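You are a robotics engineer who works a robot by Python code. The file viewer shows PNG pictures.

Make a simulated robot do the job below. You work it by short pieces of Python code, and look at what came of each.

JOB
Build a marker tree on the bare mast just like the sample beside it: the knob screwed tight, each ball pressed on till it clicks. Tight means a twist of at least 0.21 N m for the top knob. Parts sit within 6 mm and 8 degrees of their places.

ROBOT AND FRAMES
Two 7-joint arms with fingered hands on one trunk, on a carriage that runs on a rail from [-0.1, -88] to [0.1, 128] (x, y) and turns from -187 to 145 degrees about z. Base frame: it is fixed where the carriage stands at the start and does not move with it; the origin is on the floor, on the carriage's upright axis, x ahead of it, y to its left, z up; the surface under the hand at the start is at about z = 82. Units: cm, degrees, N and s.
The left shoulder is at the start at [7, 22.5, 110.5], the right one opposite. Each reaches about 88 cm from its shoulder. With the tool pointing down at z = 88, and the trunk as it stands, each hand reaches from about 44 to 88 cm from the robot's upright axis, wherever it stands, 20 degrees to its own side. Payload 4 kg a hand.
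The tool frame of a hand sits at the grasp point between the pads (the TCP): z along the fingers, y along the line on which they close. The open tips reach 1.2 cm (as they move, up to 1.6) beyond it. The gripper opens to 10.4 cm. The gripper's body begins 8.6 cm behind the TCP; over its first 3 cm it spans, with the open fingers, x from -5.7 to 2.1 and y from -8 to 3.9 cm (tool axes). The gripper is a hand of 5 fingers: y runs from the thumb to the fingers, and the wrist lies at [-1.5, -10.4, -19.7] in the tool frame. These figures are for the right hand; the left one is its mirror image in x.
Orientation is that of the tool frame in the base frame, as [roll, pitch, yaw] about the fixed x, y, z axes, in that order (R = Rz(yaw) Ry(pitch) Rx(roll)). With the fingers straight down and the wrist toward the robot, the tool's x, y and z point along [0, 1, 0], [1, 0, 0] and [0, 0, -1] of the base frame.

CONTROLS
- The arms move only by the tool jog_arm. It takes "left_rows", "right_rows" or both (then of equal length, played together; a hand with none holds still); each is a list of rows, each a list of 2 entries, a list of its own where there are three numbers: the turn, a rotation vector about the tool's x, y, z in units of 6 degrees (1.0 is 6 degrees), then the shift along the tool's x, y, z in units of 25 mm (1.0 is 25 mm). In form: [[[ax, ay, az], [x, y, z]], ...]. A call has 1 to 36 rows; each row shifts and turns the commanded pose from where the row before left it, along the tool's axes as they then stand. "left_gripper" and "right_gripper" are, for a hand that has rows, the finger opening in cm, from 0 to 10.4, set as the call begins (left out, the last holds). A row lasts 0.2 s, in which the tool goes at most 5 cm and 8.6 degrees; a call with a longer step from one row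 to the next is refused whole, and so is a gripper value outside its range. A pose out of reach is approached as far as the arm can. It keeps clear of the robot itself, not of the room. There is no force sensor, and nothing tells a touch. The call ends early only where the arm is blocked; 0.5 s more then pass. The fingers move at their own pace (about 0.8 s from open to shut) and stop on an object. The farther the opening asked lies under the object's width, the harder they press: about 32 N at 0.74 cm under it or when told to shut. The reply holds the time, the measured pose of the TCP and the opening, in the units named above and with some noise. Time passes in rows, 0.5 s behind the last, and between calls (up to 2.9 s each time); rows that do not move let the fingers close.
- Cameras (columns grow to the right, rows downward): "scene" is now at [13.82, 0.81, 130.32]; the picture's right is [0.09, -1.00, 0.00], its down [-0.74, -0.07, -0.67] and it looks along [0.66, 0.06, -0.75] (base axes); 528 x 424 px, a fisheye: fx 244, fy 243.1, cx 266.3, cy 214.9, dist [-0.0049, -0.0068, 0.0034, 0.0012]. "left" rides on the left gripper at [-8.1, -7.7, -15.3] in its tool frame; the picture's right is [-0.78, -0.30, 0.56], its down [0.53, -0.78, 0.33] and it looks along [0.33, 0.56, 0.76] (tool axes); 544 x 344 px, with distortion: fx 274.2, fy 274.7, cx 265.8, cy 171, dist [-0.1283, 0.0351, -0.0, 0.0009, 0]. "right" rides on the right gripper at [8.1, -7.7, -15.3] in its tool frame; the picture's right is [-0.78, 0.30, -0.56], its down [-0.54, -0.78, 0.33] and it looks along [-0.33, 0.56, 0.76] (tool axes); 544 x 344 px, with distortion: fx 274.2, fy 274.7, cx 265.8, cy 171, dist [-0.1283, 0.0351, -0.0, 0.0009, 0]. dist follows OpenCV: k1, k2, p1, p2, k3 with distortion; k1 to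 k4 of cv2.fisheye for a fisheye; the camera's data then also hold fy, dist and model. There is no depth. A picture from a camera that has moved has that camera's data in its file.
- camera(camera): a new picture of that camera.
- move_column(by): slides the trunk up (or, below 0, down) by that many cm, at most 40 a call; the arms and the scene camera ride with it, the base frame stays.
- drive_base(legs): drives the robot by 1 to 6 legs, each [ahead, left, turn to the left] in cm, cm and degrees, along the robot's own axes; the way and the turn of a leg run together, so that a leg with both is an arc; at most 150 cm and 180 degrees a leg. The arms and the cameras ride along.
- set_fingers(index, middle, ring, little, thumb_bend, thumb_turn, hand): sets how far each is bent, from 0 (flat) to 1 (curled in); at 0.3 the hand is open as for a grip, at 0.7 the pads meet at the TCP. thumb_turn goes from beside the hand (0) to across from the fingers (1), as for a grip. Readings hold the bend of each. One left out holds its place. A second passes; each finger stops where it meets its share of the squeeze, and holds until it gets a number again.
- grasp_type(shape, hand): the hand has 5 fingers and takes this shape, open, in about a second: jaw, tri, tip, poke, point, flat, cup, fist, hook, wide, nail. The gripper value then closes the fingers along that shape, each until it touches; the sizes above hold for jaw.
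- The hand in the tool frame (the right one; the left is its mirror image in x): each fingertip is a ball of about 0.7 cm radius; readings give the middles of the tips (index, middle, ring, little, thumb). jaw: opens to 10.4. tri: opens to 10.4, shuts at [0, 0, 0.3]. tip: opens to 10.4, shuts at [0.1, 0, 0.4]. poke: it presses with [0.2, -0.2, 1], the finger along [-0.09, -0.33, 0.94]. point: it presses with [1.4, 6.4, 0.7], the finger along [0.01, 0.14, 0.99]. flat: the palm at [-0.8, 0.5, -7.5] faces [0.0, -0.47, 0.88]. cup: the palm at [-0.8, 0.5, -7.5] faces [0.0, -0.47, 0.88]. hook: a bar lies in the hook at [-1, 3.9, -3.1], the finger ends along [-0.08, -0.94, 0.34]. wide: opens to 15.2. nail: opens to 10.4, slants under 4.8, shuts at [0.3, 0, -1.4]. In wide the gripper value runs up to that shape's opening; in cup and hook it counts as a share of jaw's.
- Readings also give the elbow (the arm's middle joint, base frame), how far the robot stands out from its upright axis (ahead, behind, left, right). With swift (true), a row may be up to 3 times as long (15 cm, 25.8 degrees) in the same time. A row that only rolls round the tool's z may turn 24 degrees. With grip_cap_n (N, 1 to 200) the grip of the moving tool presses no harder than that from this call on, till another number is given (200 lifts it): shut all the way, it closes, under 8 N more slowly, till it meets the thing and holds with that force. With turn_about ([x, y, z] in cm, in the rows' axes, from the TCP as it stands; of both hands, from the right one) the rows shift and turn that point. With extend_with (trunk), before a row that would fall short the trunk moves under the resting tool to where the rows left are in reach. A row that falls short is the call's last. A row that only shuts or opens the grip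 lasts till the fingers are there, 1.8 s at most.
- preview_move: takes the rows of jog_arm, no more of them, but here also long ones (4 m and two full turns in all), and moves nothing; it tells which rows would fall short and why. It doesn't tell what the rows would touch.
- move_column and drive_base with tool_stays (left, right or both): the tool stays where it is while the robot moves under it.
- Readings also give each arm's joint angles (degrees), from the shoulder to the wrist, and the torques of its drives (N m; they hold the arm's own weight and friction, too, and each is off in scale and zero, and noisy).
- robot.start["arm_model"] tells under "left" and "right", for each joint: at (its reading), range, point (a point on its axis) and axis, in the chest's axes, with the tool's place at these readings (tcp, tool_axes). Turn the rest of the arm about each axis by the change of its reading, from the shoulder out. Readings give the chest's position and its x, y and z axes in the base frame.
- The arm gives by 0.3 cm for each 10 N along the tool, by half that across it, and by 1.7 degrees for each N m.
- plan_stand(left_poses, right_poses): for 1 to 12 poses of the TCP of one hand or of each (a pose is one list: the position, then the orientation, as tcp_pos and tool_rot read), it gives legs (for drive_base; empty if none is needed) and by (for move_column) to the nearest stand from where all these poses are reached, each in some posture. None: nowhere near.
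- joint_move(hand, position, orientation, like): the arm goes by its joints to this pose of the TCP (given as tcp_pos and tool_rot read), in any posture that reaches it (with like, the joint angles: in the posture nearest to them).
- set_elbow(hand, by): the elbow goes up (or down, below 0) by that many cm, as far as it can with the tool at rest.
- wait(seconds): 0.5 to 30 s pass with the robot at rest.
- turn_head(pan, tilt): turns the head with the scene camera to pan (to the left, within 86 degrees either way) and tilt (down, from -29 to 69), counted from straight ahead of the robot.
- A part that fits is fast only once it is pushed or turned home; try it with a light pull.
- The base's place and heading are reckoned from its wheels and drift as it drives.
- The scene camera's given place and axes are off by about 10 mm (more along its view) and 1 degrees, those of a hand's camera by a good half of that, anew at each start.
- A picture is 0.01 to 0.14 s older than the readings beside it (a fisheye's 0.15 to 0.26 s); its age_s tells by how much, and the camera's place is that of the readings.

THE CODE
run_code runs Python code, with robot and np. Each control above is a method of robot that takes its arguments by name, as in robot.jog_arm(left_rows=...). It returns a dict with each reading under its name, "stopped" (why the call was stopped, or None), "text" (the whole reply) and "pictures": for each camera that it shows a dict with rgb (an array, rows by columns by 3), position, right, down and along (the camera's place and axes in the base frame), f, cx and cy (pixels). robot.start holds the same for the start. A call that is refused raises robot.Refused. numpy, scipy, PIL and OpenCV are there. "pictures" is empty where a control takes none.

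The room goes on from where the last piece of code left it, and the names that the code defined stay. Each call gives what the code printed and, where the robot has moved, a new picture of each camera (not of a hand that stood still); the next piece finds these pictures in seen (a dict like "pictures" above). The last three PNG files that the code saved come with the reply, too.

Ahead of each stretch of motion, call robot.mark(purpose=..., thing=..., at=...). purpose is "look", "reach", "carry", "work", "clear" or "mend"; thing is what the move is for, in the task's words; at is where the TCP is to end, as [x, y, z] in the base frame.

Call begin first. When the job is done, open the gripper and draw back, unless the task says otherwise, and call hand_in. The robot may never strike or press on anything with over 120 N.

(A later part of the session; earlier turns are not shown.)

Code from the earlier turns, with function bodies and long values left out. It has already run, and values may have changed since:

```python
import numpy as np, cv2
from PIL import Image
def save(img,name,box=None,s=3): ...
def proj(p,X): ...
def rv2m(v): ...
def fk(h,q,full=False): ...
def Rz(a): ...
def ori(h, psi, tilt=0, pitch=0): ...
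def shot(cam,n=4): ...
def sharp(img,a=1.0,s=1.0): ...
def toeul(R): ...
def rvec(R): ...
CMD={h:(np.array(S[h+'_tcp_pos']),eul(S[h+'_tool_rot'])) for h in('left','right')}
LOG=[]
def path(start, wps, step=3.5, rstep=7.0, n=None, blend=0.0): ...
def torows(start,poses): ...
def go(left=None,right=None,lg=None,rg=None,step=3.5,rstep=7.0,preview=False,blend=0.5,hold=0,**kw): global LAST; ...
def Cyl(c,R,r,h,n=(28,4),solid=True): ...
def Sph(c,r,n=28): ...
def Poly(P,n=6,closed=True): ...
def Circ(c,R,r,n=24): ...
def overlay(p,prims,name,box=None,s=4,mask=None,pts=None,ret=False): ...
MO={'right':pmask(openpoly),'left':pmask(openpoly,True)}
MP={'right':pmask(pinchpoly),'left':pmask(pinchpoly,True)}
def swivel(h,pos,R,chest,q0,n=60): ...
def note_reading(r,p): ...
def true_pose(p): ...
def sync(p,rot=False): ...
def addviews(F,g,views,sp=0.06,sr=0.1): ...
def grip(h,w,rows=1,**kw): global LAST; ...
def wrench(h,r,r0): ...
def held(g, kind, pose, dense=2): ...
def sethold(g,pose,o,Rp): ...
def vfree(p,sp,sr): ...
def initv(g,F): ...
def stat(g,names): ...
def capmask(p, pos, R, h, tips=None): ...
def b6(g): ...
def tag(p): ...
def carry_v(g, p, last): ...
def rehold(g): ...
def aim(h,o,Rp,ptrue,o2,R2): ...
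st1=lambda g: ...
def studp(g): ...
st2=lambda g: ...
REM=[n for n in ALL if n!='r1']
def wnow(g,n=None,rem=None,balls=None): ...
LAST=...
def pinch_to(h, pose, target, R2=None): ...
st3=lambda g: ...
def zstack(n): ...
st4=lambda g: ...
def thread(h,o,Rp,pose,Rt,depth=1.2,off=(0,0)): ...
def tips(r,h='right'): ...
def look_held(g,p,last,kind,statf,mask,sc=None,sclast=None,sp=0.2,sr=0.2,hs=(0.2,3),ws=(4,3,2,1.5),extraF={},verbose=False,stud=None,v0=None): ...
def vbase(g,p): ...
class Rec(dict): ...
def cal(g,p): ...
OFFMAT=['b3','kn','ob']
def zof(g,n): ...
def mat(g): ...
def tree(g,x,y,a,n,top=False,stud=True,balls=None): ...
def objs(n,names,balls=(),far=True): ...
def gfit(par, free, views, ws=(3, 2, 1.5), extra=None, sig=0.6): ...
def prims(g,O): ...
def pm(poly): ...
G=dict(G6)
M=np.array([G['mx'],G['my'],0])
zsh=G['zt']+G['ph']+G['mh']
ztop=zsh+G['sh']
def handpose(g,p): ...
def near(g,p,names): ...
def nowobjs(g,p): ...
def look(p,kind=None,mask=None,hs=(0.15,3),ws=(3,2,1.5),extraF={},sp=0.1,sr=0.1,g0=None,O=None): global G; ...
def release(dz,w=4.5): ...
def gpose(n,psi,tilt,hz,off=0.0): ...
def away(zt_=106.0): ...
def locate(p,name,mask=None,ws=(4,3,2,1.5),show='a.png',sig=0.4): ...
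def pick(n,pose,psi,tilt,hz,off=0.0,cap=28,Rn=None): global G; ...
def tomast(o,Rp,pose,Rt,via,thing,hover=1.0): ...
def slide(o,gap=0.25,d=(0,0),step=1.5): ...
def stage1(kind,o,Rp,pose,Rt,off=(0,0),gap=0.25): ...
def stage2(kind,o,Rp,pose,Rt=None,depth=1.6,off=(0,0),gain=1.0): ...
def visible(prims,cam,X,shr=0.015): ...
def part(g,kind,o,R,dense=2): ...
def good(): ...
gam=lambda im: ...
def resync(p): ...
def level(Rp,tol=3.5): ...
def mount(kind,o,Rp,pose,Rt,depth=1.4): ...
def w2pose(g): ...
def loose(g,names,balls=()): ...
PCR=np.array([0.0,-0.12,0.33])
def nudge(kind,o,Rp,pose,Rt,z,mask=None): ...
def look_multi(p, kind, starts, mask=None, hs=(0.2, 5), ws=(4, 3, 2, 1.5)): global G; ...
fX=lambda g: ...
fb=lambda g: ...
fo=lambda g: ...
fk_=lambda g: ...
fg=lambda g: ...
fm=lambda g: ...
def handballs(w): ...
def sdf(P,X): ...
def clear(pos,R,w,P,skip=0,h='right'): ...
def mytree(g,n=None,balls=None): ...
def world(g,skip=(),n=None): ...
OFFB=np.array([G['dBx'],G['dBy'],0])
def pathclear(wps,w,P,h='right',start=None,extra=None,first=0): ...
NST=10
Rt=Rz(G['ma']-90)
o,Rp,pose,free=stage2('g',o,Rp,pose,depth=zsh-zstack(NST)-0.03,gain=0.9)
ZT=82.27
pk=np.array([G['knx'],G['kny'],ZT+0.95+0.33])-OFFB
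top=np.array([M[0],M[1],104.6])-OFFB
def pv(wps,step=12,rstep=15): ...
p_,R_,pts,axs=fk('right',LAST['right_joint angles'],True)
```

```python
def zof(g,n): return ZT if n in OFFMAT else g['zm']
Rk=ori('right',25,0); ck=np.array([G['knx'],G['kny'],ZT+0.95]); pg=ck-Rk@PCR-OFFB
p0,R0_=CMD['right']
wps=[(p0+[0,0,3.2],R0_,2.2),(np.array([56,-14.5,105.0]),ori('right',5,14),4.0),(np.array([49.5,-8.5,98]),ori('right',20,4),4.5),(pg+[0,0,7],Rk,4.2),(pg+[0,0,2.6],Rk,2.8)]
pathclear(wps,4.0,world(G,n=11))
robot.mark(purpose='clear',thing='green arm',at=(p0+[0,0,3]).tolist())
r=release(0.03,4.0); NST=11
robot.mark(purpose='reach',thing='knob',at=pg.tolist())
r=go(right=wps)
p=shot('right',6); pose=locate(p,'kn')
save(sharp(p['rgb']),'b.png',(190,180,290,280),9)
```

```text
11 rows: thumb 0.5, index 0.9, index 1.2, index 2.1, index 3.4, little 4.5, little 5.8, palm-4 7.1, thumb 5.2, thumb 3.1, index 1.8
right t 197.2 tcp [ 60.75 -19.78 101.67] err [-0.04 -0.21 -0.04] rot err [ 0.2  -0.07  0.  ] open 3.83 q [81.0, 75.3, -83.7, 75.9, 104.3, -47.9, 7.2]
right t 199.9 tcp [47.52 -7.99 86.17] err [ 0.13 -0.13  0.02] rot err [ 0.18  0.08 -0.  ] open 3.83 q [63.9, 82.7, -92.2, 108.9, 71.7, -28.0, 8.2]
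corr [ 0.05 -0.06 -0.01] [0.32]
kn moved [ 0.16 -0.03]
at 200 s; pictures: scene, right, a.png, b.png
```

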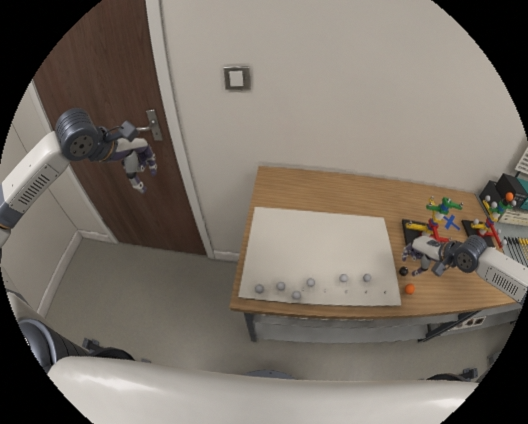

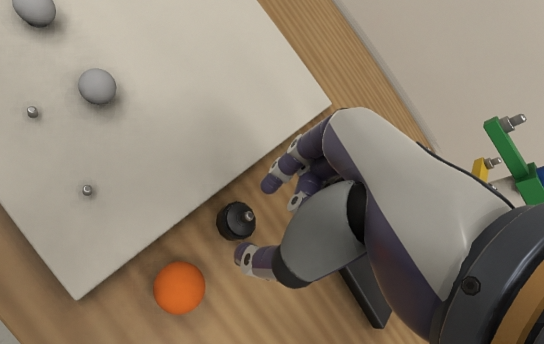

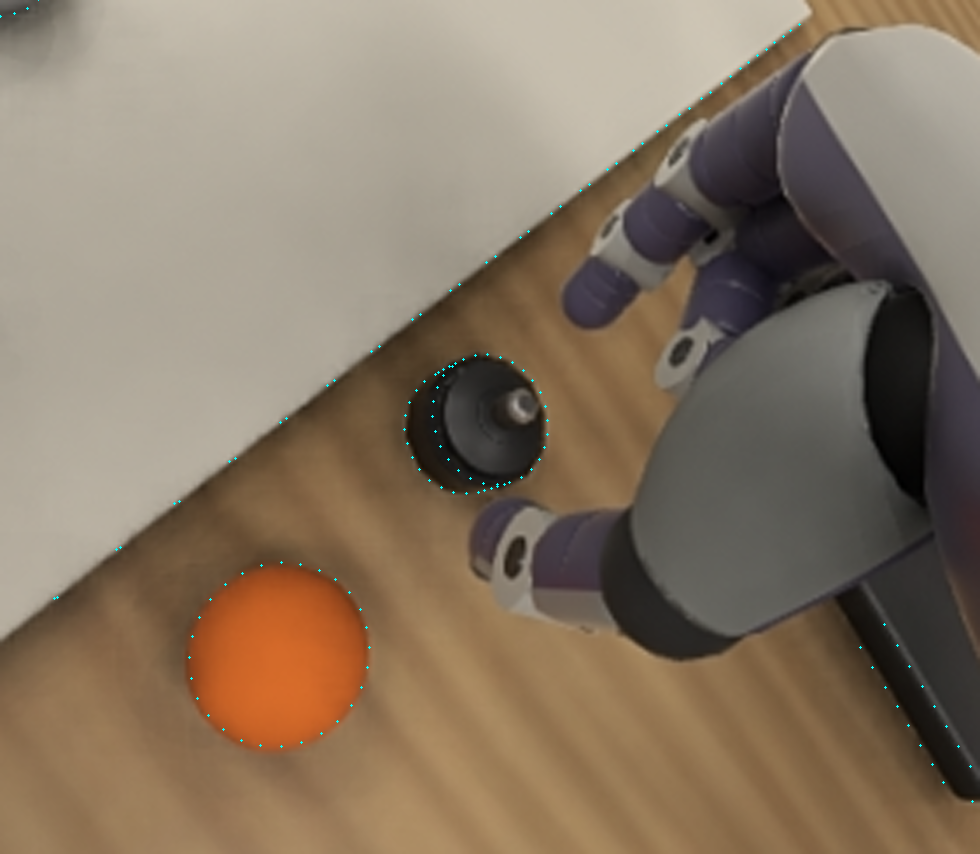

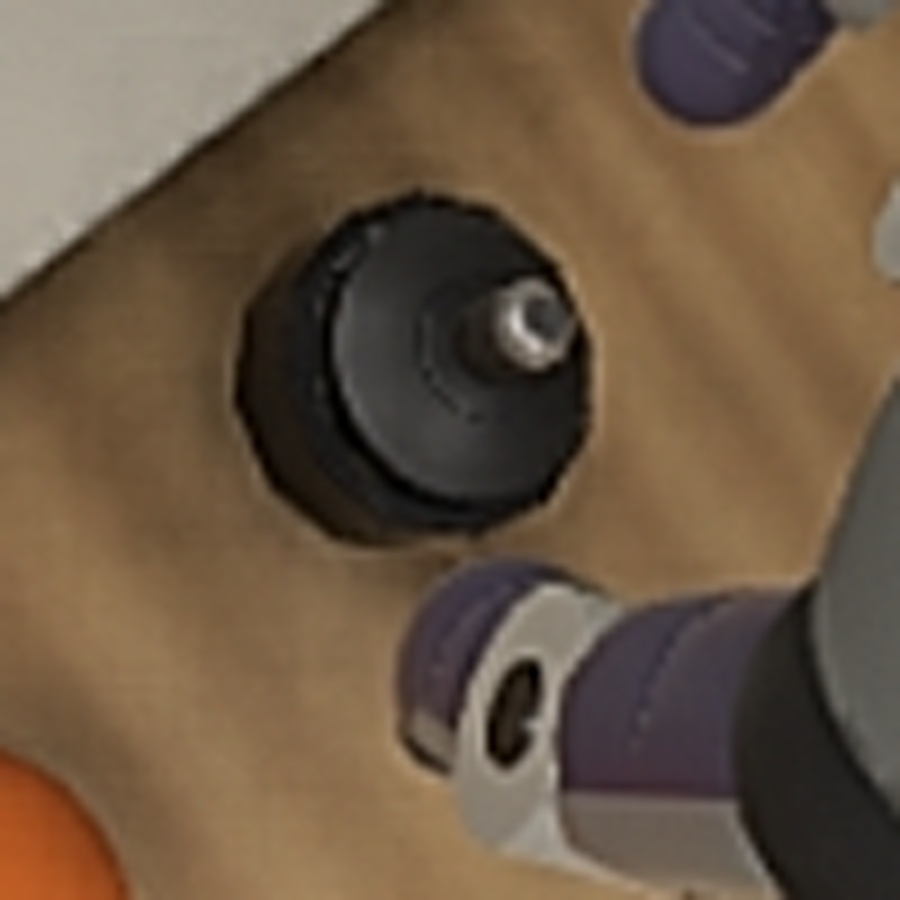

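```python
pkn=p
kc=np.array([G['knx'],G['kny'],83.3]); cand=[]
for i,r_ in enumerate(LOG):
    q=r_.get('pictures',{}).get('right')
    if q is None or i<len(LOG)-45: continue
    q=dict(q); q['cam']='right'; qc=cal(G,q); uv=proj(qc,kc)[0]; d=kc-qc['position']; L=np.linalg.norm(d)
    if d@qc['along']>0.5*L and 20<uv[0]<524 and 20<uv[1]<324 and not MO['right'][int(uv[1]),int(uv[0])] and L<36:
        cand.append((i,q,uv,L,np.degrees(np.arccos(-d[2]/L)),np.degrees(np.arctan2(d[1],d[0]))))
for c_ in cand: print(c_[0],c_[2].round(),round(c_[3],1),round(c_[4]),round(c_[5]))
def gam_(im,g=0.6): return (255*(im/255.)**g).astype(np.uint8)
tiles=[]
for i,q,uv,L,a,b in cand[-12:]:
    M_=np.array([[L/3.,0,150-uv[0]*L/3.],[0,L/3.,150-uv[1]*L/3.]]); t=cv2.warpAffine(gam_(q['rgb']),M_,(300,300),flags=cv2.INTER_CUBIC); cv2.putText(t,str(i),(5,20),0,0.6,(255,255,0),1); tiles.append(t)
while len(tiles)%4: tiles.append(np.zeros((300,300,3),np.uint8))
Image.fromarray(np.vstack([np.hstack(tiles[k:k+4]) for k in range(0,len(tiles),4)])).save('a.png')
save(gam_(sharp(p['rgb'],0.7),0.5),'b.png',(205,190,265,250),14)
```

```text
Traceback (most recent call last):
  File "code107", line 15, in <module>
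    Image.fromarray(np.vstack([np.hstack(tiles[k:k+4]) for k in range(0,len(tiles),4)])).save('a.png')
                    ~~~~~~~~~^^^^^^^^^^^^^^^^^^^^^^^^^^^^^^^^^^^^^^^^^^^^^^^^^^^^^^^^^^
ValueError: need at least one array to concatenate
at 200 s; pictures: none, as the robot has not moved
```

```python
def allpics():
    out={}
    def add(n,v,d=0):
        if isinstance(v,dict) and 'rgb' in v and v.get('cam') in('right','left'): out.setdefault(id(v['rgb']),(n,v))
        elif isinstance(v,(list,tuple)) and d<2 and len(v)<60:
            for j,x in enumerate(v): add('%s[%d]'%(n,j),x,d+1)
    for n,v in list(globals().items()):
        if n not in('LOG',): add(n,v)
    return list(out.values())
cand=[]
for n,q in allpics():
    if 'id' not in q: continue
    qc=cal(G,q); uv=proj(qc,kc)[0]; d=kc-qc['position']; L=np.linalg.norm(d)
    if d@qc['along']>0.5*L and 20<uv[0]<524 and 20<uv[1]<324 and not MO[q['cam']][int(uv[1]),int(uv[0])] and L<45:
        cand.append((n,q,uv,L,np.degrees(np.arccos(-d[2]/L)),np.degrees(np.arctan2(d[1],d[0]))))
for c_ in cand: print(c_[0],c_[1]['id'],c_[2].round(),round(c_[3],1),round(c_[4]),round(c_[5]))
tiles=[]
for i,q,uv,L,a,b in cand[-12:]:
    M_=np.array([[L/4.,0,150-uv[0]*L/4.],[0,L/4.,150-uv[1]*L/4.]]); t=cv2.warpAffine(gam_(q['rgb']),M_,(300,300),flags=cv2.INTER_CUBIC); cv2.putText(t,str(i),(5,20),0,0.6,(255,255,0),1); tiles.append(t)
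while len(tiles)%4: tiles.append(np.zeros((300,300,3),np.uint8))
Image.fromarray(np.vstack([np.hstack(tiles[k:k+4]) for k in range(0,len(tiles),4)])).save('a.png')
save(gam_(sharp(pkn['rgb'],0.7),0.5),'b.png',(205,190,265,250),14)
```

```text
p p78_ [238. 220.] 21.7 31 -18
r20 p27_ [389. 317.] 24.4 32 -73
r28 p39_ [ 37. 149.] 29.2 47 60
r29 p40_ [ 25. 130.] 27.9 50 59
r32 p43_ [138. 311.] 42.8 22 142
at 200 s; pictures: a.png, b.png
```

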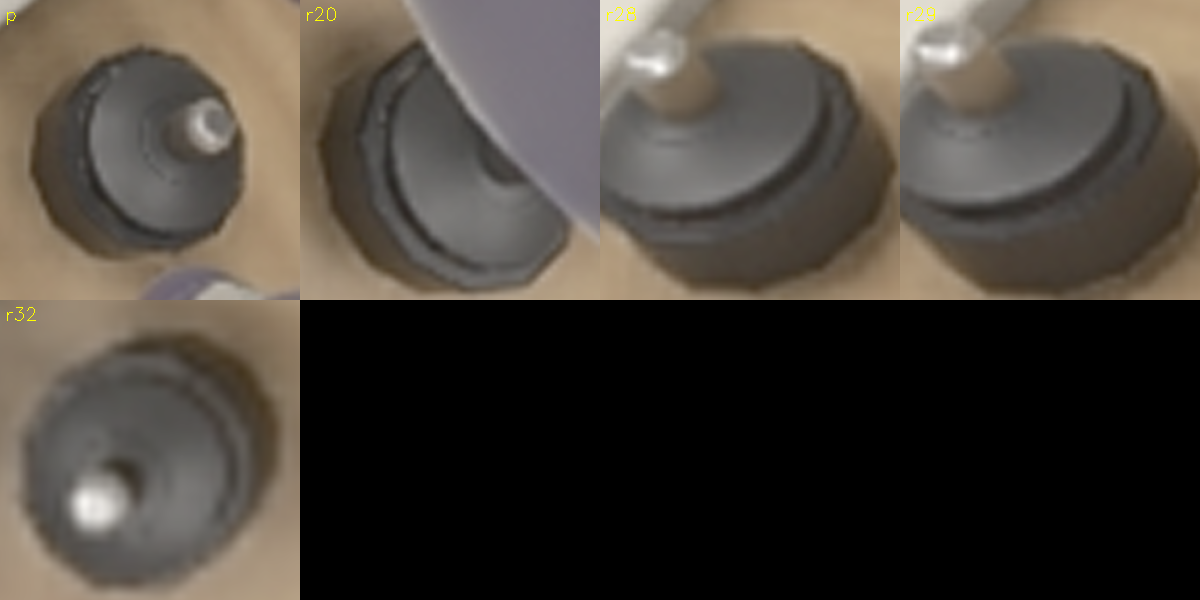

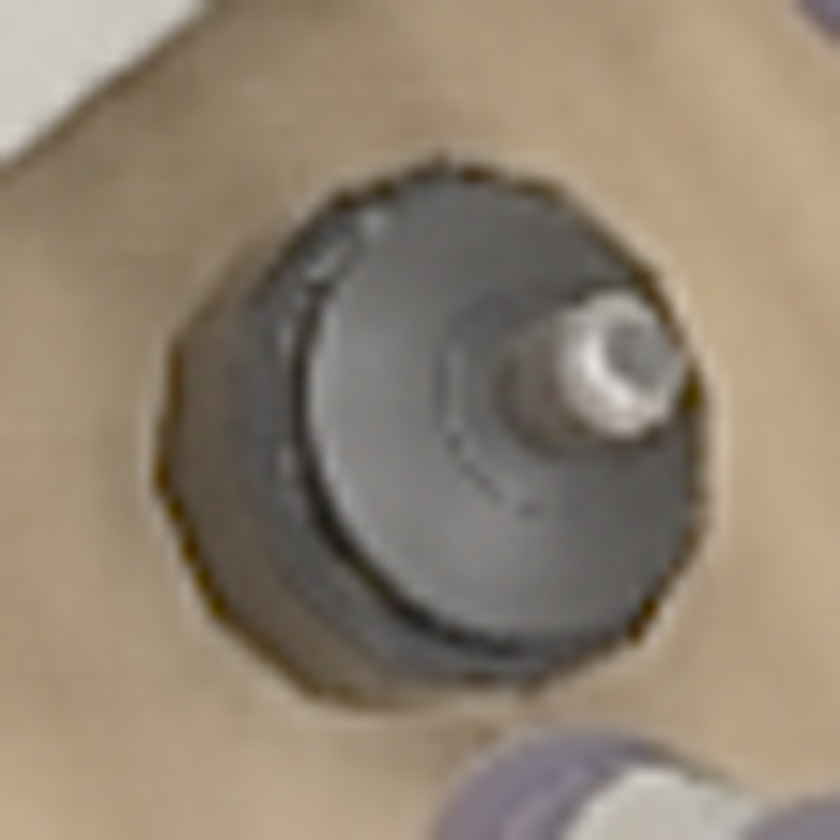

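```python
def knob(g,o,R,inner=True):
    a=np.arange(12)*np.pi/6; U=np.stack([np.cos(a),np.sin(a),0*a],1)*g['kR']; z=R[:,2]
    body=Cyl(o+z*g['k1']/2,R,g['kR']*0.955,g['k1']/2-0.01); body['edges']=False
    cap=Cyl(o+z*(g['k1']+g['k2'])/2,R,g['kc']-0.01,(g['k2']-g['k1'])/2-0.01); cap['edges']=False
    pin=Cyl(o+z*(g['k2']+g['k3'])/2,R,g['kp']-0.01,(g['k3']-g['k2'])/2-0.01); pin['edges']=False
    return [body,cap,pin,Poly(o+U@R.T,4),Poly(o+U@R.T+z*g['k1'],4),Circ(o+z*g['k2'],R,g['kc'],36),Circ(o+z*g['k3'],R,g['kp'],16)]
def gp(q,gm=0.55):
    q=dict(q); q['rgb']=gam_(q['rgb'],gm); return q
views=[gp(q) for n,q,*_ in cand if n!='r20']
best=None
for a0 in(0,10,20):
    g=dict(G); g.update(kR=1.49,k1=1.2,k2=1.5,kc=1.22,k3=2.9,kp=0.38,knz=82.45,kna=a0,knx=47.48,kny=-7.75)
    fK=lambda g:knob(g,np.array([g['knx'],g['kny'],g['knz']]),Rz(g['kna']))
    F={k:(g[k],s) for k,s in dict(kR=.1,k1=.3,k2=.3,kc=.15,k3=.4,kp=.05,knz=.3,kna=10,knx=.3,kny=.3).items()}
    g=gfit(g,F,[(q,[fK],MP['right']) for q in views],(2.5,2,1.5,1.2))
    print({k:round(g[k],2) for k in F},g['_med'])
    if best is None or sum(g['_med'])<sum(best['_med']): best=g
g=best; tiles=[]
for q in views:
    qc=cal(g,q); uv=proj(qc,kc)[0]; L=np.linalg.norm(kc-qc['position']); h=int(L and 620/L); 
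    t=overlay(qc,fK(g),None,(uv[0]-h,uv[1]-h,uv[0]+h,uv[1]+h),450/(2*h),ret=True); T=np.zeros((460,460,3),np.uint8); T[:t.shape[0],:t.shape[1]]=t[:460,:460]; tiles.append(T)
Image.fromarray(np.vstack([np.hstack(tiles[:2]),np.hstack(tiles[2:4])])).save('a.png')
```

```text
{'kR': 1.5, 'k1': 1.01, 'k2': 1.37, 'kc': 1.22, 'k3': 2.52, 'kp': 0.34, 'knz': 82.67, 'kna': -2.66, 'knx': 47.43, 'kny': -7.73} [0.18, 0.18, 0.24, 0.31]
{'kR': 1.5, 'k1': 1.01, 'k2': 1.38, 'kc': 1.23, 'k3': 2.53, 'kp': 0.34, 'knz': 82.66, 'kna': 2.61, 'knx': 47.43, 'kny': -7.73} [0.24, 0.22, 0.25, 0.31]
{'kR': 1.5, 'k1': 1.01, 'k2': 1.37, 'kc': 1.23, 'k3': 2.52, 'kp': 0.34, 'knz': 82.67, 'kna': 27.0, 'knx': 47.43, 'kny': -7.73} [0.18, 0.17, 0.24, 0.3]
at 200 s; pictures: a.png
```

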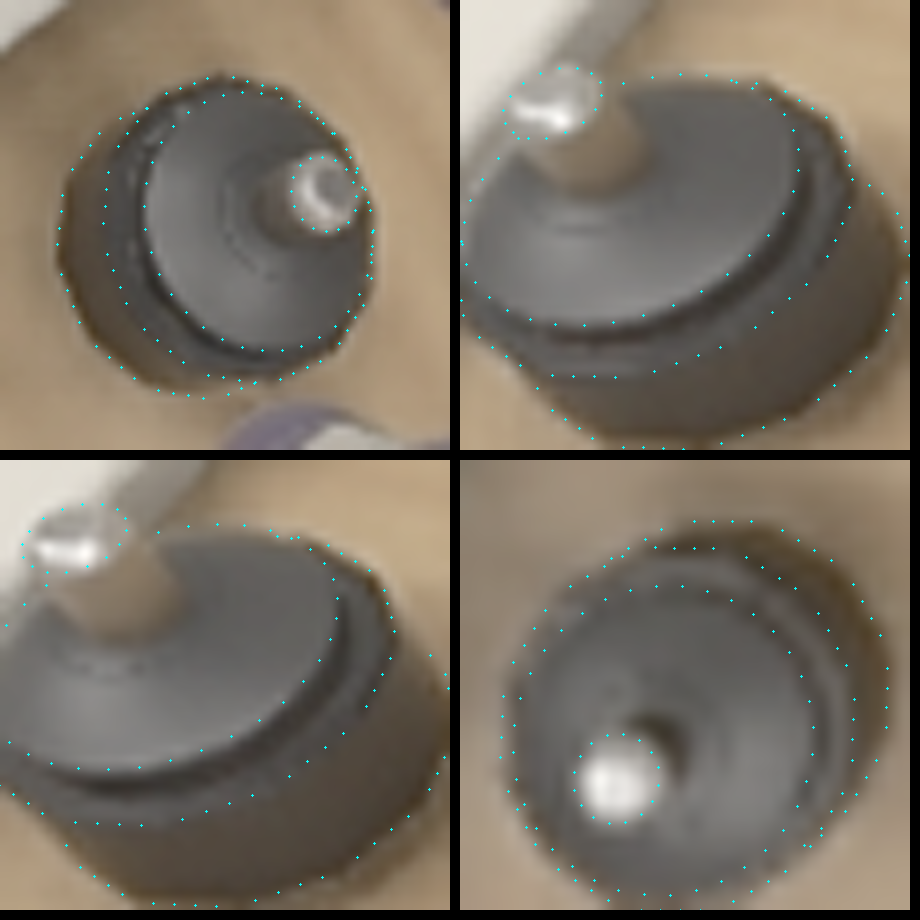

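```python
for k in('kR','k1','k2','kc','k3','kp','knz','kna','knx','kny'): G[k]=g[k]
G['kna']=-2.8; G['kn0']=0.40
_part0=part
def part(g,kind,o,R,dense=2):
    if kind=='k': return knob(g,o,R)
    if kind=='o': return [Sph(o,g['orr'],40)]
    if kind=='B': return [Sph(o,g['br'],40)]
    return _part0(g,kind,o,R,dense)
_loose1=loose
def loose(g,names,balls=()):
    P=_loose1(g,[n for n in names if n!='kn'],balls)
    if 'kn' in names: P+=knob(g,np.array([g['knx'],g['kny'],g['knz']]),Rz(g['kna']))
    return P
_,_,pose,out=look(tag(gp(pkn)),None,MP['right'],ws=(2,1.5),extraF={'knx':(G['knx'],.1),'kny':(G['kny'],.1)}); print(G['knx'],G['kny'])
okn=np.array([G['knx'],G['kny'],G['knz']])
tp,tR=pinch_to('right',pose,okn+[0,0,0.5],ori('right',12.2,0))
r=go(right=[(tp,tR)],step=1.4); print('tips',tips(r),r['right_joint torques'])
r=grip('right',0,grip_cap_n=12)
p=tag(gp(shot('right',6))); REM.remove('kn')
sethold(G,handpose(G,p),okn,Rz(G['kna']))
def lookk(p,hs=(0.12,3),yaw=3,ws=(3,2,1.5),mask=None,extraF={}):
    return look(p,'k',mask=mask,hs=hs,ws=ws,extraF={'h5':(0,yaw),**extraF})
o,Rp,pose,out=lookk(p)
overlay(out[0],out[1],'a.png',(205,160,305,270),8)
print('pinch in part',Rp.T@(pose[0]+pose[1]@PCR-o),'knob in hand',G['_ho'],toeul(Rp.T@pose[1]))
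```

```text
corr [ 0.06 -0.06 -0.01] [0.24]
47.455530860606714 -7.730354318981658
right t 200.8 tcp [47.54 -7.71 83.64] err [ 0.09 -0.21  0.17] rot err [ 0.41 -0.12  0.01] open 3.83 q [58.1, 80.4, -90.8, 110.7, 44.9, -29.7, 42.4]
tips [[0.01, 2.63, 0.36], [0.07, -2.8, 0.35]] [9.43, 6.54, 6.13, 1.81, -0.19, 0.5, -0.18]
right t 202.4 tcp [47.48 -7.66 83.49] err [ 0.03 -0.16  0.02] rot err [ 0.31 -0.14  0.11] open 2.22 q [58.0, 80.4, -90.8, 110.6, 44.9, -29.7, 42.3]
[[0.14, 1.63, 0.45], [-0.03, -2.13, 0.31]]
part [47.34 -7.77 82.7 ] [-0.68 -0.06 -1.76] off mast [-13.41  11.34] slip [-0.11  0.12 -0.03 -0.48  0.03  1.03] corr [ 0.05 -0.04  0.07] [0.24]
pinch in part [ 0.07 -0.03  0.59] knob in hand [ 0.04 -0.19  0.92] [179.52  -0.74 104.11]
at 202 s; pictures: scene, right, a.png
```

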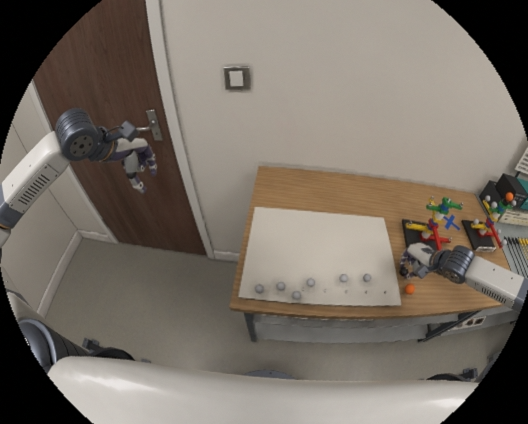

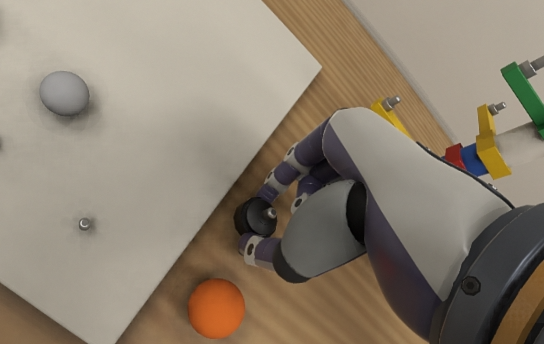

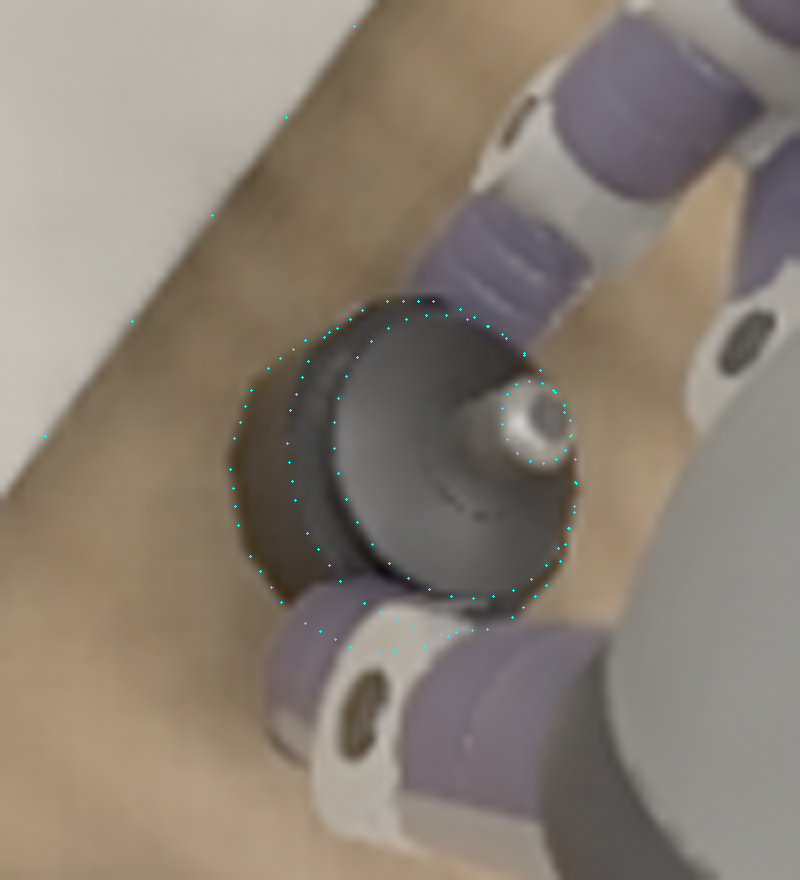

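```python
def chest(r=None):
    r=r or LAST; return np.array(r['chest position']),np.array(r['chest axes']).T
def iksim(poses,q0=None,h='right'):
    q=np.array(q0 if q0 is not None else LAST[h+'_joint angles'],float); c0,C=chest(); out=[]
    for pos,R in poses:
        pc_=C.T@(pos-c0); Rc=C.T@R
        for it in range(30):
            p_,R_,pts,axs=fk(h,q,True); e=np.r_[(pc_-p_)/20,rvec(Rc@R_.T)]
            J=np.vstack([np.cross(axs,(p_-pts)/20).T,axs.T]); W=np.diag([.3,.3,.3,1,1,1,1]); dq=W@J.T@np.linalg.solve(J@W@J.T+1e-5*np.eye(6),e); q+=np.degrees(dq)*min(1,0.2/max(np.abs(dq).max(),1e-9))
        out.append(q.copy())
    return np.array(out)
print([k for k in LAST.keys()])
top=np.array([M[0],M[1],103.6])-OFFB
for sgn,rng in((1,range(0,81,10)),(-1,range(0,-161,-10))):
    Q=iksim([(top,ori('right',a,0)) for a in rng],q0=[81,75.3,-83.7,75.9,104.3,-47.9,7.2])
    for a,q in zip(rng,Q): print(a,q.round())
```

```text
['stopped', 'text', 't', 'left_tcp_pos', 'left_tool_rot', 'left_opening', 'left_shape', 'left_bend', 'left_fingertips', 'left_joint angles', 'left_joint torques', 'left_elbow', 'right_tcp_pos', 'right_tool_rot', 'right_opening', 'right_shape', 'right_bend', 'right_fingertips', 'right_joint angles', 'right_joint torques', 'right_elbow', "right joints allow a turn about the tool's z of", 'trunk travel left (down, up)', 'robot x, y, heading', 'stands out', 'chest position', 'chest axes', 'head pan, tilt', 'pictures']
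0 [ 85.  74. -83.  85.  81. -56.  13.]
10 [ 85.  73. -83.  81.  90. -55.  -3.]
20 [ 85.  72. -82.  76.  99. -57. -19.]
30 [ 85.  70. -82.  71. 107. -61. -34.]
40 [ 85.  67. -81.  64. 113. -67. -48.]
50 [ 85.  64. -80.  57. 117. -74. -61.]
60 [ 86.  60. -80.  49. 119. -81. -73.]
70 [ 86.  55. -80.  40. 120. -89. -84.]
80 [ 88.  48. -80.  28. 119. -98. -97.]
0 [ 85.  74. -83.  85.  81. -56.  13.]
-10 [ 85.  73. -83.  87.  72. -59.  28.]
-20 [ 86.  72. -84.  89.  65. -63.  42.]
-30 [ 86.  71. -84.  90.  59. -69.  54.]
-40 [ 86.  69. -84.  90.  55. -75.  65.]
-50 [ 86.  66. -84.  89.  53. -82.  75.]
-60 [ 86.  63. -84.  87.  51. -88.  84.]
-70 [ 87.  60. -84.  84.  51. -95.  92.]
-80 [  87.   57.  -84.   80.   51. -100.   99.]
-90 [  87.   54.  -84.   76.   52. -105.  106.]
-100 [  87.   50.  -84.   70.   53. -110.  113.]
-110 [  87.   47.  -83.   64.   54. -114.  119.]
-120 [  87.   44.  -83.   57.   56. -117.  125.]
-130 [  87.   40.  -83.   49.   57. -119.  130.]
-140 [  88.   36.  -82.   39.   59. -121.  135.]
-150 [  89.   31.  -82.   27.   59. -122.  139.]
-160 [  90.   21.  -82.    4.   57. -120.  136.]
at 202 s; pictures: none, as the robot has not moved
```

```python
PSI0=70.
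Rh=ori('right',PSI0,0); Rt=Rh@pose[1].T@Rp
def upright(R):
    v=np.cross(R[:,2],[0,0,1.]); return rv2m(v)@R
Rt=upright(Rt)
tp,tR=aim('right',o,Rp,pose[0],M+[0,0,ztop+0.4+0.8],Rt); print(tp,toeul(tR))
ex=(np.array([G['_ho']+[0,0,-0.6]]),np.array([1.5]))
p0,R0_=CMD['right']
wps=[(p0+[0,0,3],R0_,2.2),(np.array([49,-8,96.]),ori('right',25,0),4.5),(np.array([54.5,-13,106.]),ori('right',50,0),4.5),(tp+[-0.6,0.6,1.2],tR,3.5),(tp,tR,1.8)]
pathclear(wps,2.2,world(G),extra=ex)
robot.mark(purpose='carry',thing='knob',at=(tp-[0,0,0.8]).tolist())
r=go(right=wps)
p=tag(gp(shot('right',6))); o,Rp,pose,out=lookk(p,ws=(4,3,2,1.5))
overlay(out[0],out[1],'a.png',(130,130,350,340),4.5)
print('knob in hand',G['_ho'],toeul(Rp.T@pose[1]),r['right_joint torques'])
```

```text
[ 60.78 -18.7  105.3 ] [179.79  -0.6  160.05]
12 rows: held -0.1, held 1.7, held 4.6, little 7.0, little 6.5, little 6.2, little 6.3, held 5.2, held 3.6, held 2.3, held 1.0, held 0.1
right t 205.3 tcp [ 60.79 -18.87 105.32] err [ 0.01 -0.17  0.02] rot err [0.44 0.06 0.15] open 2.17 q [85.1, 53.4, -71.8, 38.7, 114.6, -93.3, -82.4]
part [ 60.84 -19.02 104.21] [ 0.53 -0.36 57.24] off mast [0.09 0.09] slip [ 0.02 -0.04 -0.03  0.44 -0.06  1.27] corr [ 0.12  0.05 -0.05] [0.24]
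knob in hand [-0.   -0.18  0.95] [179.68  -0.32 102.84] [19.0, 0.42, 4.55, 1.95, 0.97, 0.11, -0.25]
at 205 s; pictures: scene, right, a.png
```

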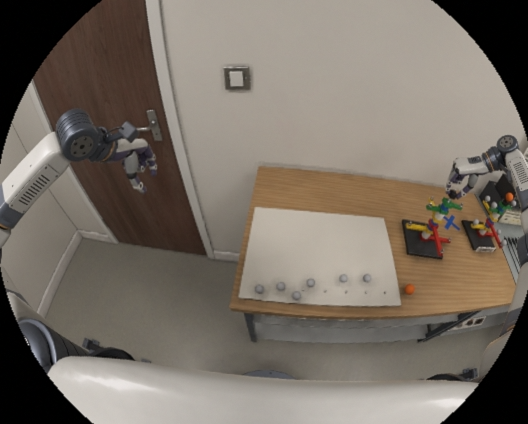

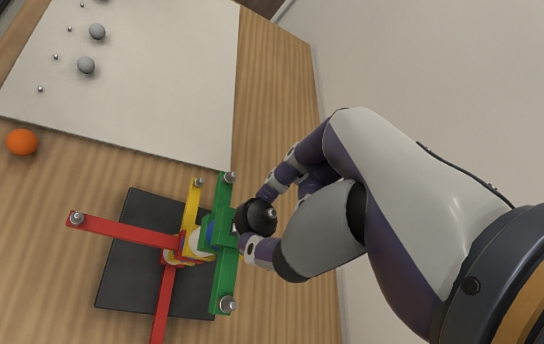

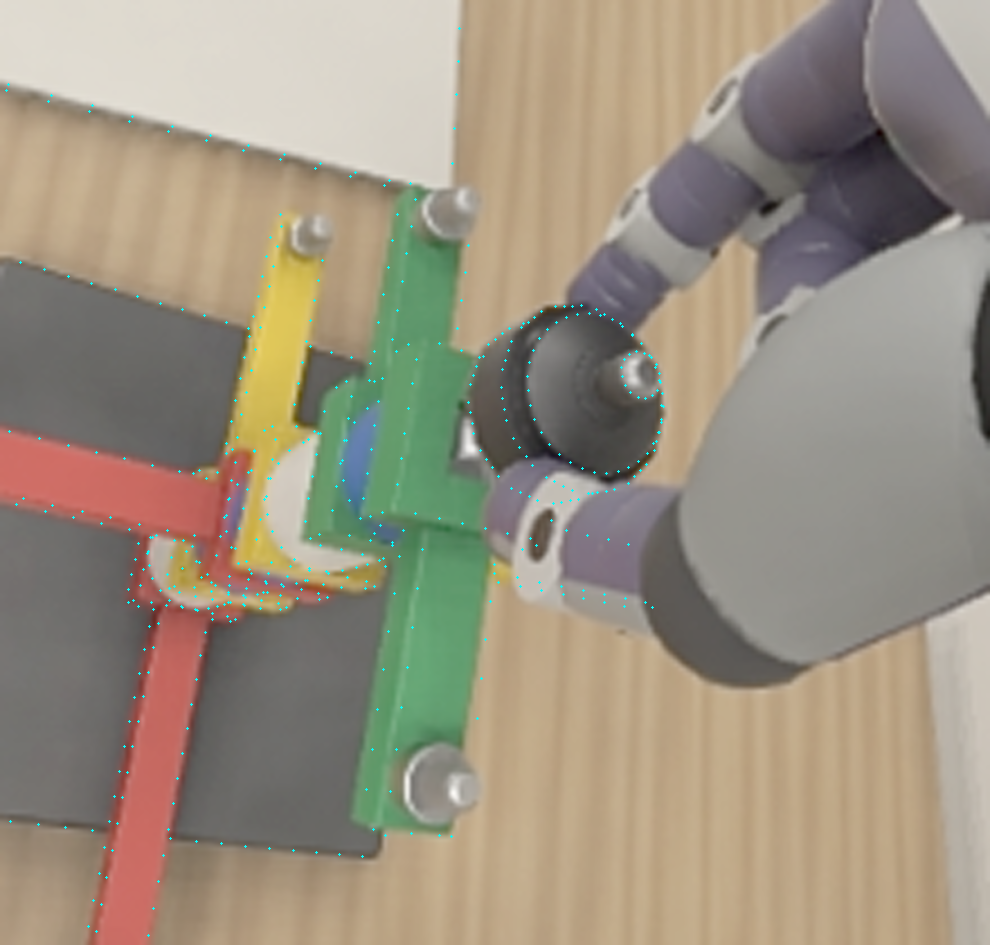

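```python
def torq(p,h='right'): return np.mean([r_[h+'_joint torques'] for r_ in p['raw']],0)
def seek(show=True,**kw):
    p=tag(gp(shot('right',8))); o,Rp,pose,out=lookk(p,ws=(3,2,1.5),**kw)
    if show: overlay(out[0],out[1],'a.png',(190,160,310,280),7)
    print('knob in hand',G['_ho'],toeul(Rp.T@pose[1]),'torques',torq(p)); return o,Rp,pose,p
print(torq(p),np.std([r_['right_joint torques'] for r_ in p['raw']],0)); pfree=p
tp,tR=aim('right',o,Rp,pose[0],M+[0,0,103.95],upright(Rp))
r=go(right=[(tp,tR,0.4),(tp-[0,0,0.6],tR,0.35)],blend=0); print(tips(r))
o,Rp,pose,p=seek()
```

```text
Traceback (most recent call last):
  File "code113", line 6, in <module>
    print(torq(p),np.std([r_['right_joint torques'] for r_ in p['raw']],0)); pfree=p
          ~~~~^^^
  File "code113", line 1, in torq
    def torq(p,h='right'): return np.mean([r_[h+'_joint torques'] for r_ in p['raw']],0)
                                           ~~^^^^^^^^^^^^^^^^^^^^
KeyError: 'right_joint torques'
at 205 s; pictures: none, as the robot has not moved
```

```python
print(p['raw'][0].keys(), p['raw'][0]['text'][:600])
T=np.array([r_['right_joint torques'] for r_ in LOG[-14:] if 'right_joint torques' in r_]); print(T)
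```

```text
dict_keys(['stopped', 'text', 'taken', 'pictures']) taken
[[12.29  1.71  6.35  0.7   0.42  0.45 -0.3 ]
 [12.73  2.19  6.31  0.98  0.35  0.58 -0.19]
 [13.55  2.89  6.62  0.64  0.33  0.76 -0.21]
 [13.69  3.87  6.13  1.58 -0.67  0.04 -0.27]
 [13.67  3.59  6.07  1.94 -0.71  0.06 -0.2 ]
 [14.09  3.93  5.92  1.77 -0.63  0.1  -0.26]
 [12.74  0.95  6.94  0.64  0.35  0.87 -0.26]
 [13.2   2.75  6.48  0.96  0.29  0.87 -0.19]
 [12.88  2.45  6.59  0.35  0.32  0.8  -0.27]
 [13.52  2.54  6.74  0.69  0.4   0.8  -0.21]
 [ 9.47  6.08  6.17  1.77 -0.04  0.76 -0.16]
 [ 9.43  6.54  6.13  1.81 -0.19  0.5  -0.18]
 [ 9.47  6.95  5.7   2.29 -0.14  0.61 -0.21]
 [19.    0.42  4.55  1.95  0.97  0.11 -0.25]]
at 205 s; pictures: none, as the robot has not moved
```

```python
def seek(show=True,**kw):
    p=tag(gp(shot('right',6))); o,Rp,pose,out=lookk(p,ws=(3,2,1.5),**kw)
    if show: overlay(out[0],out[1],'a.png',(190,160,310,280),7)
    print('knob in hand',G['_ho'],toeul(Rp.T@pose[1]),'torques',LAST['right_joint torques'],'tips',tips(LAST)); return o,Rp,pose,p
rfree=LAST
tp,tR=aim('right',o,Rp,pose[0],M+[0,0,103.95],upright(Rp))
r=go(right=[(tp,tR,0.4),(tp-[0,0,0.6],tR,0.35)],blend=0)
o,Rp,pose,p=seek()
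```

```text
right t 206.6 tcp [ 60.71 -18.92 104.53] err [ 0.02 -0.15  0.09] rot err [0.36 0.23 0.25] open 2.08 q [84.1, 53.9, -71.7, 40.0, 114.3, -92.3, -82.5]
part [ 60.77 -19.06 103.45] [-3.59 -0.78 56.71] off mast [0.02 0.06] slip [ 0.06 -0.    0.03 -3.71 -0.94 -0.65] corr [ 0.1   0.01 -0.08] [0.26]
knob in hand [-0.02 -0.13  0.92] [179.74  -4.15 103.48] torques [17.41, 2.12, 4.78, 2.13, 1.0, 0.15, -0.18] tips [[0.0, 1.64, 0.41], [0.12, -2.09, 0.29]]
at 207 s; pictures: scene, right, a.png
```

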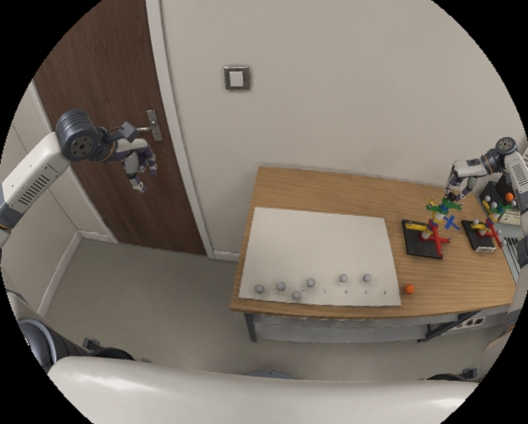

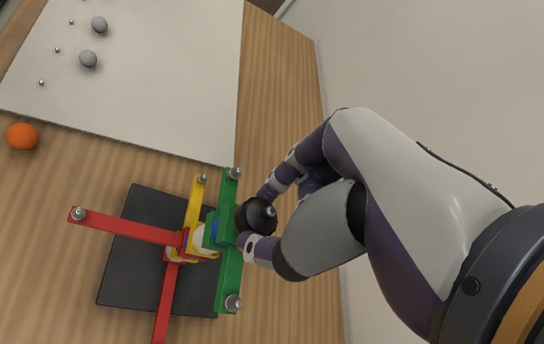

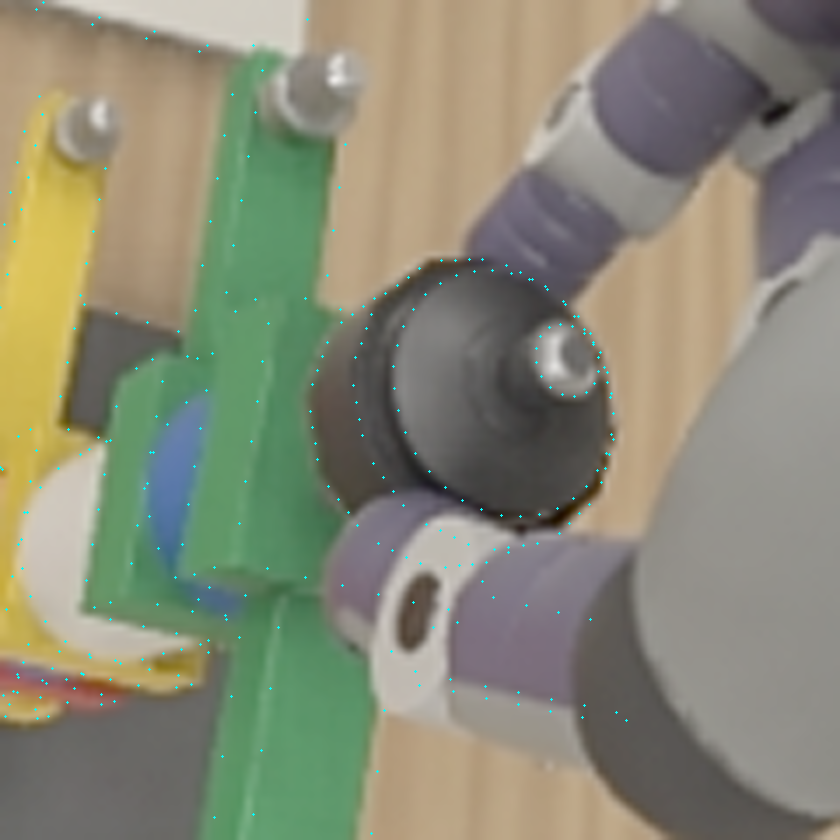

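```python
print(wrench('right',LAST,rfree))
p0,R0_=CMD['right']; d=np.array([np.cos(np.radians(-40)),np.sin(np.radians(-40)),0])*0.10
robot.mark(purpose='work',thing='knob',at=(p0+d-[0,0,0.2]).tolist())
r=go(right=[(p0+d-[0,0,0.2],R0_,0.15)],blend=0)
o,Rp,pose,p=seek(); print(wrench('right',LAST,rfree))
```

```text
(array([13.34, -5.92,  3.42,  0.52,  2.86,  1.58]), array([2.31, 1.05, 0.97]))
right t 207.5 tcp [ 60.74 -18.98 104.33] err [-0.02 -0.14  0.09] rot err [0.36 0.23 0.25] open 2.03 q [83.9, 53.8, -71.7, 39.5, 114.3, -92.3, -82.9]
part [ 60.83 -19.11 103.19] [-1.64 -0.48 56.99] off mast [0.08 0.  ] slip [ 0.03  0.   -0.04  1.95  0.29  0.3 ] corr [ 0.15  0.02 -0.05] [0.23]
knob in hand [-0.03 -0.1   0.96] [179.91  -2.19 103.17] torques [17.76, 1.26, 4.68, 1.58, 0.89, 0.17, -0.23] tips [[0.0, 1.69, 0.45], [0.12, -2.09, 0.29]]
(array([ 3.38, -0.61,  2.51, -0.27,  0.87,  0.42]), array([0.49, 1.02, 1.38]))
at 207 s; pictures: scene, a.png
```

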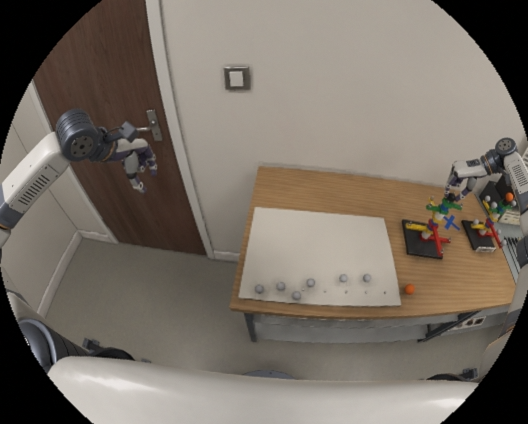

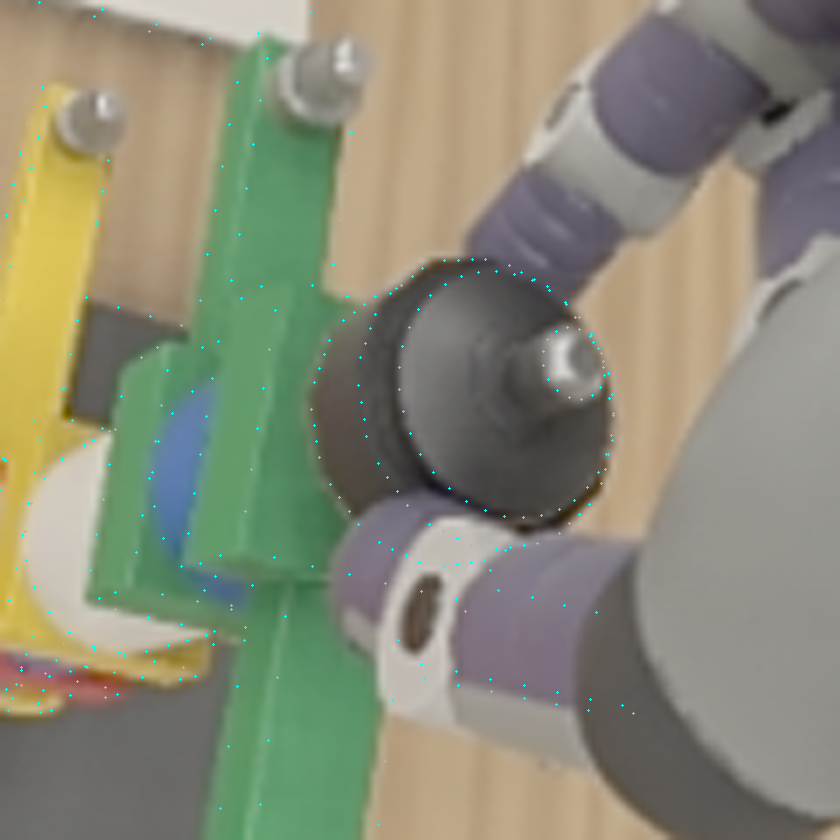

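```python
p0,R0_=CMD['right']; d=d*0.3
r=go(right=[(p0+d-[0,0,0.25],R0_,0.15)],blend=0)
o,Rp,pose,p=seek(); print(wrench('right',LAST,rfree))
```

```text
right t 208.2 tcp [ 60.72 -18.91 104.08] err [-0.06 -0.05  0.09] rot err [0.36 0.23 0.25] open 2.03 q [83.6, 53.7, -71.6, 39.5, 114.3, -92.1, -83.0]
part [ 60.85 -19.07 102.93] [-0.5  -0.36 57.49] off mast [0.11 0.04] slip [ 0.02  0.01 -0.03  1.16  0.12  0.51] corr [ 0.11 -0.   -0.01] [0.25]
knob in hand [-0.02 -0.08  0.99] [-179.95   -1.03  102.65] torques [17.73, 1.71, 4.97, 2.03, 0.8, 0.16, -0.24] tips [[0.0, 1.69, 0.45], [0.12, -2.09, 0.29]]
(array([ 9.69, -4.14,  2.61,  0.39,  2.17,  1.14]), array([1.4, 1. , 0.8]))
at 208 s; pictures: scene, a.png
```

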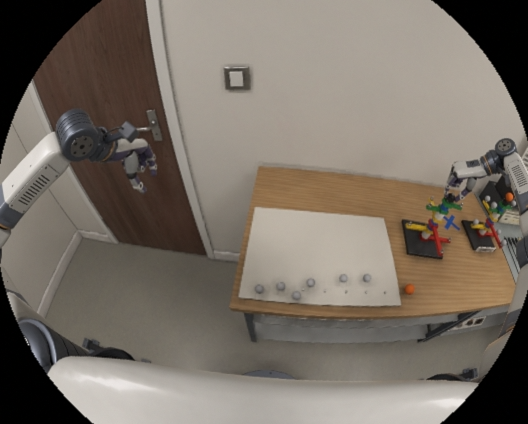

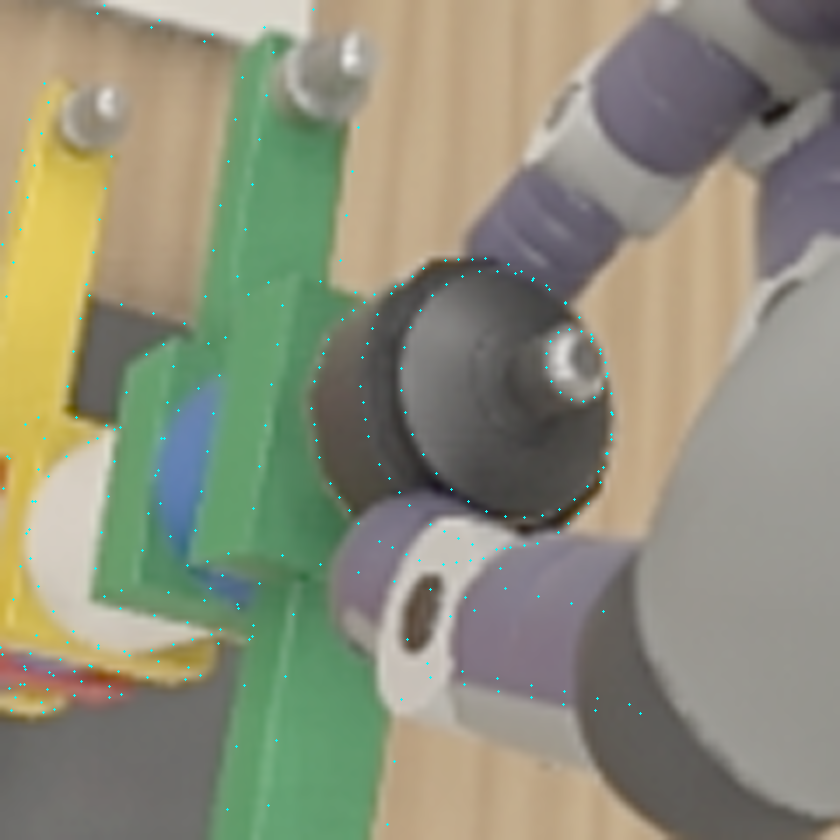

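```python
p0,R0_=CMD['right']
r=go(right=[(p0-[0,0,0.25],R0_,0.15)],blend=0)
o,Rp,pose,p=seek(); print(wrench('right',LAST,rfree),'hand',pose[0])
```

```text
right t 208.9 tcp [ 60.84 -18.98 103.89] err [ 0.06 -0.12  0.15] rot err [0.36 0.23 0.25] open 2.04 q [83.4, 53.7, -71.5, 39.4, 114.3, -91.9, -83.2]
part [ 60.9  -19.04 102.73] [ 0.17 -0.14 57.5 ] off mast [0.15 0.07] slip [ 0.02 -0.   -0.02  0.69  0.21 -0.  ] corr [ 0.1  -0.11 -0.09] [0.25]
knob in hand [-0.03 -0.05  1.  ] [180.    -0.31 102.65] torques [17.41, 2.6, 4.51, 1.95, 0.78, 0.17, -0.17] tips [[0.0, 1.69, 0.45], [0.11, -1.96, 0.31]]
(array([14.1 , -5.68,  3.17,  0.78,  2.93,  1.7 ]), array([2.48, 1.84, 1.04])) hand [ 60.9  -18.99 103.74]
at 209 s; pictures: scene, a.png
```

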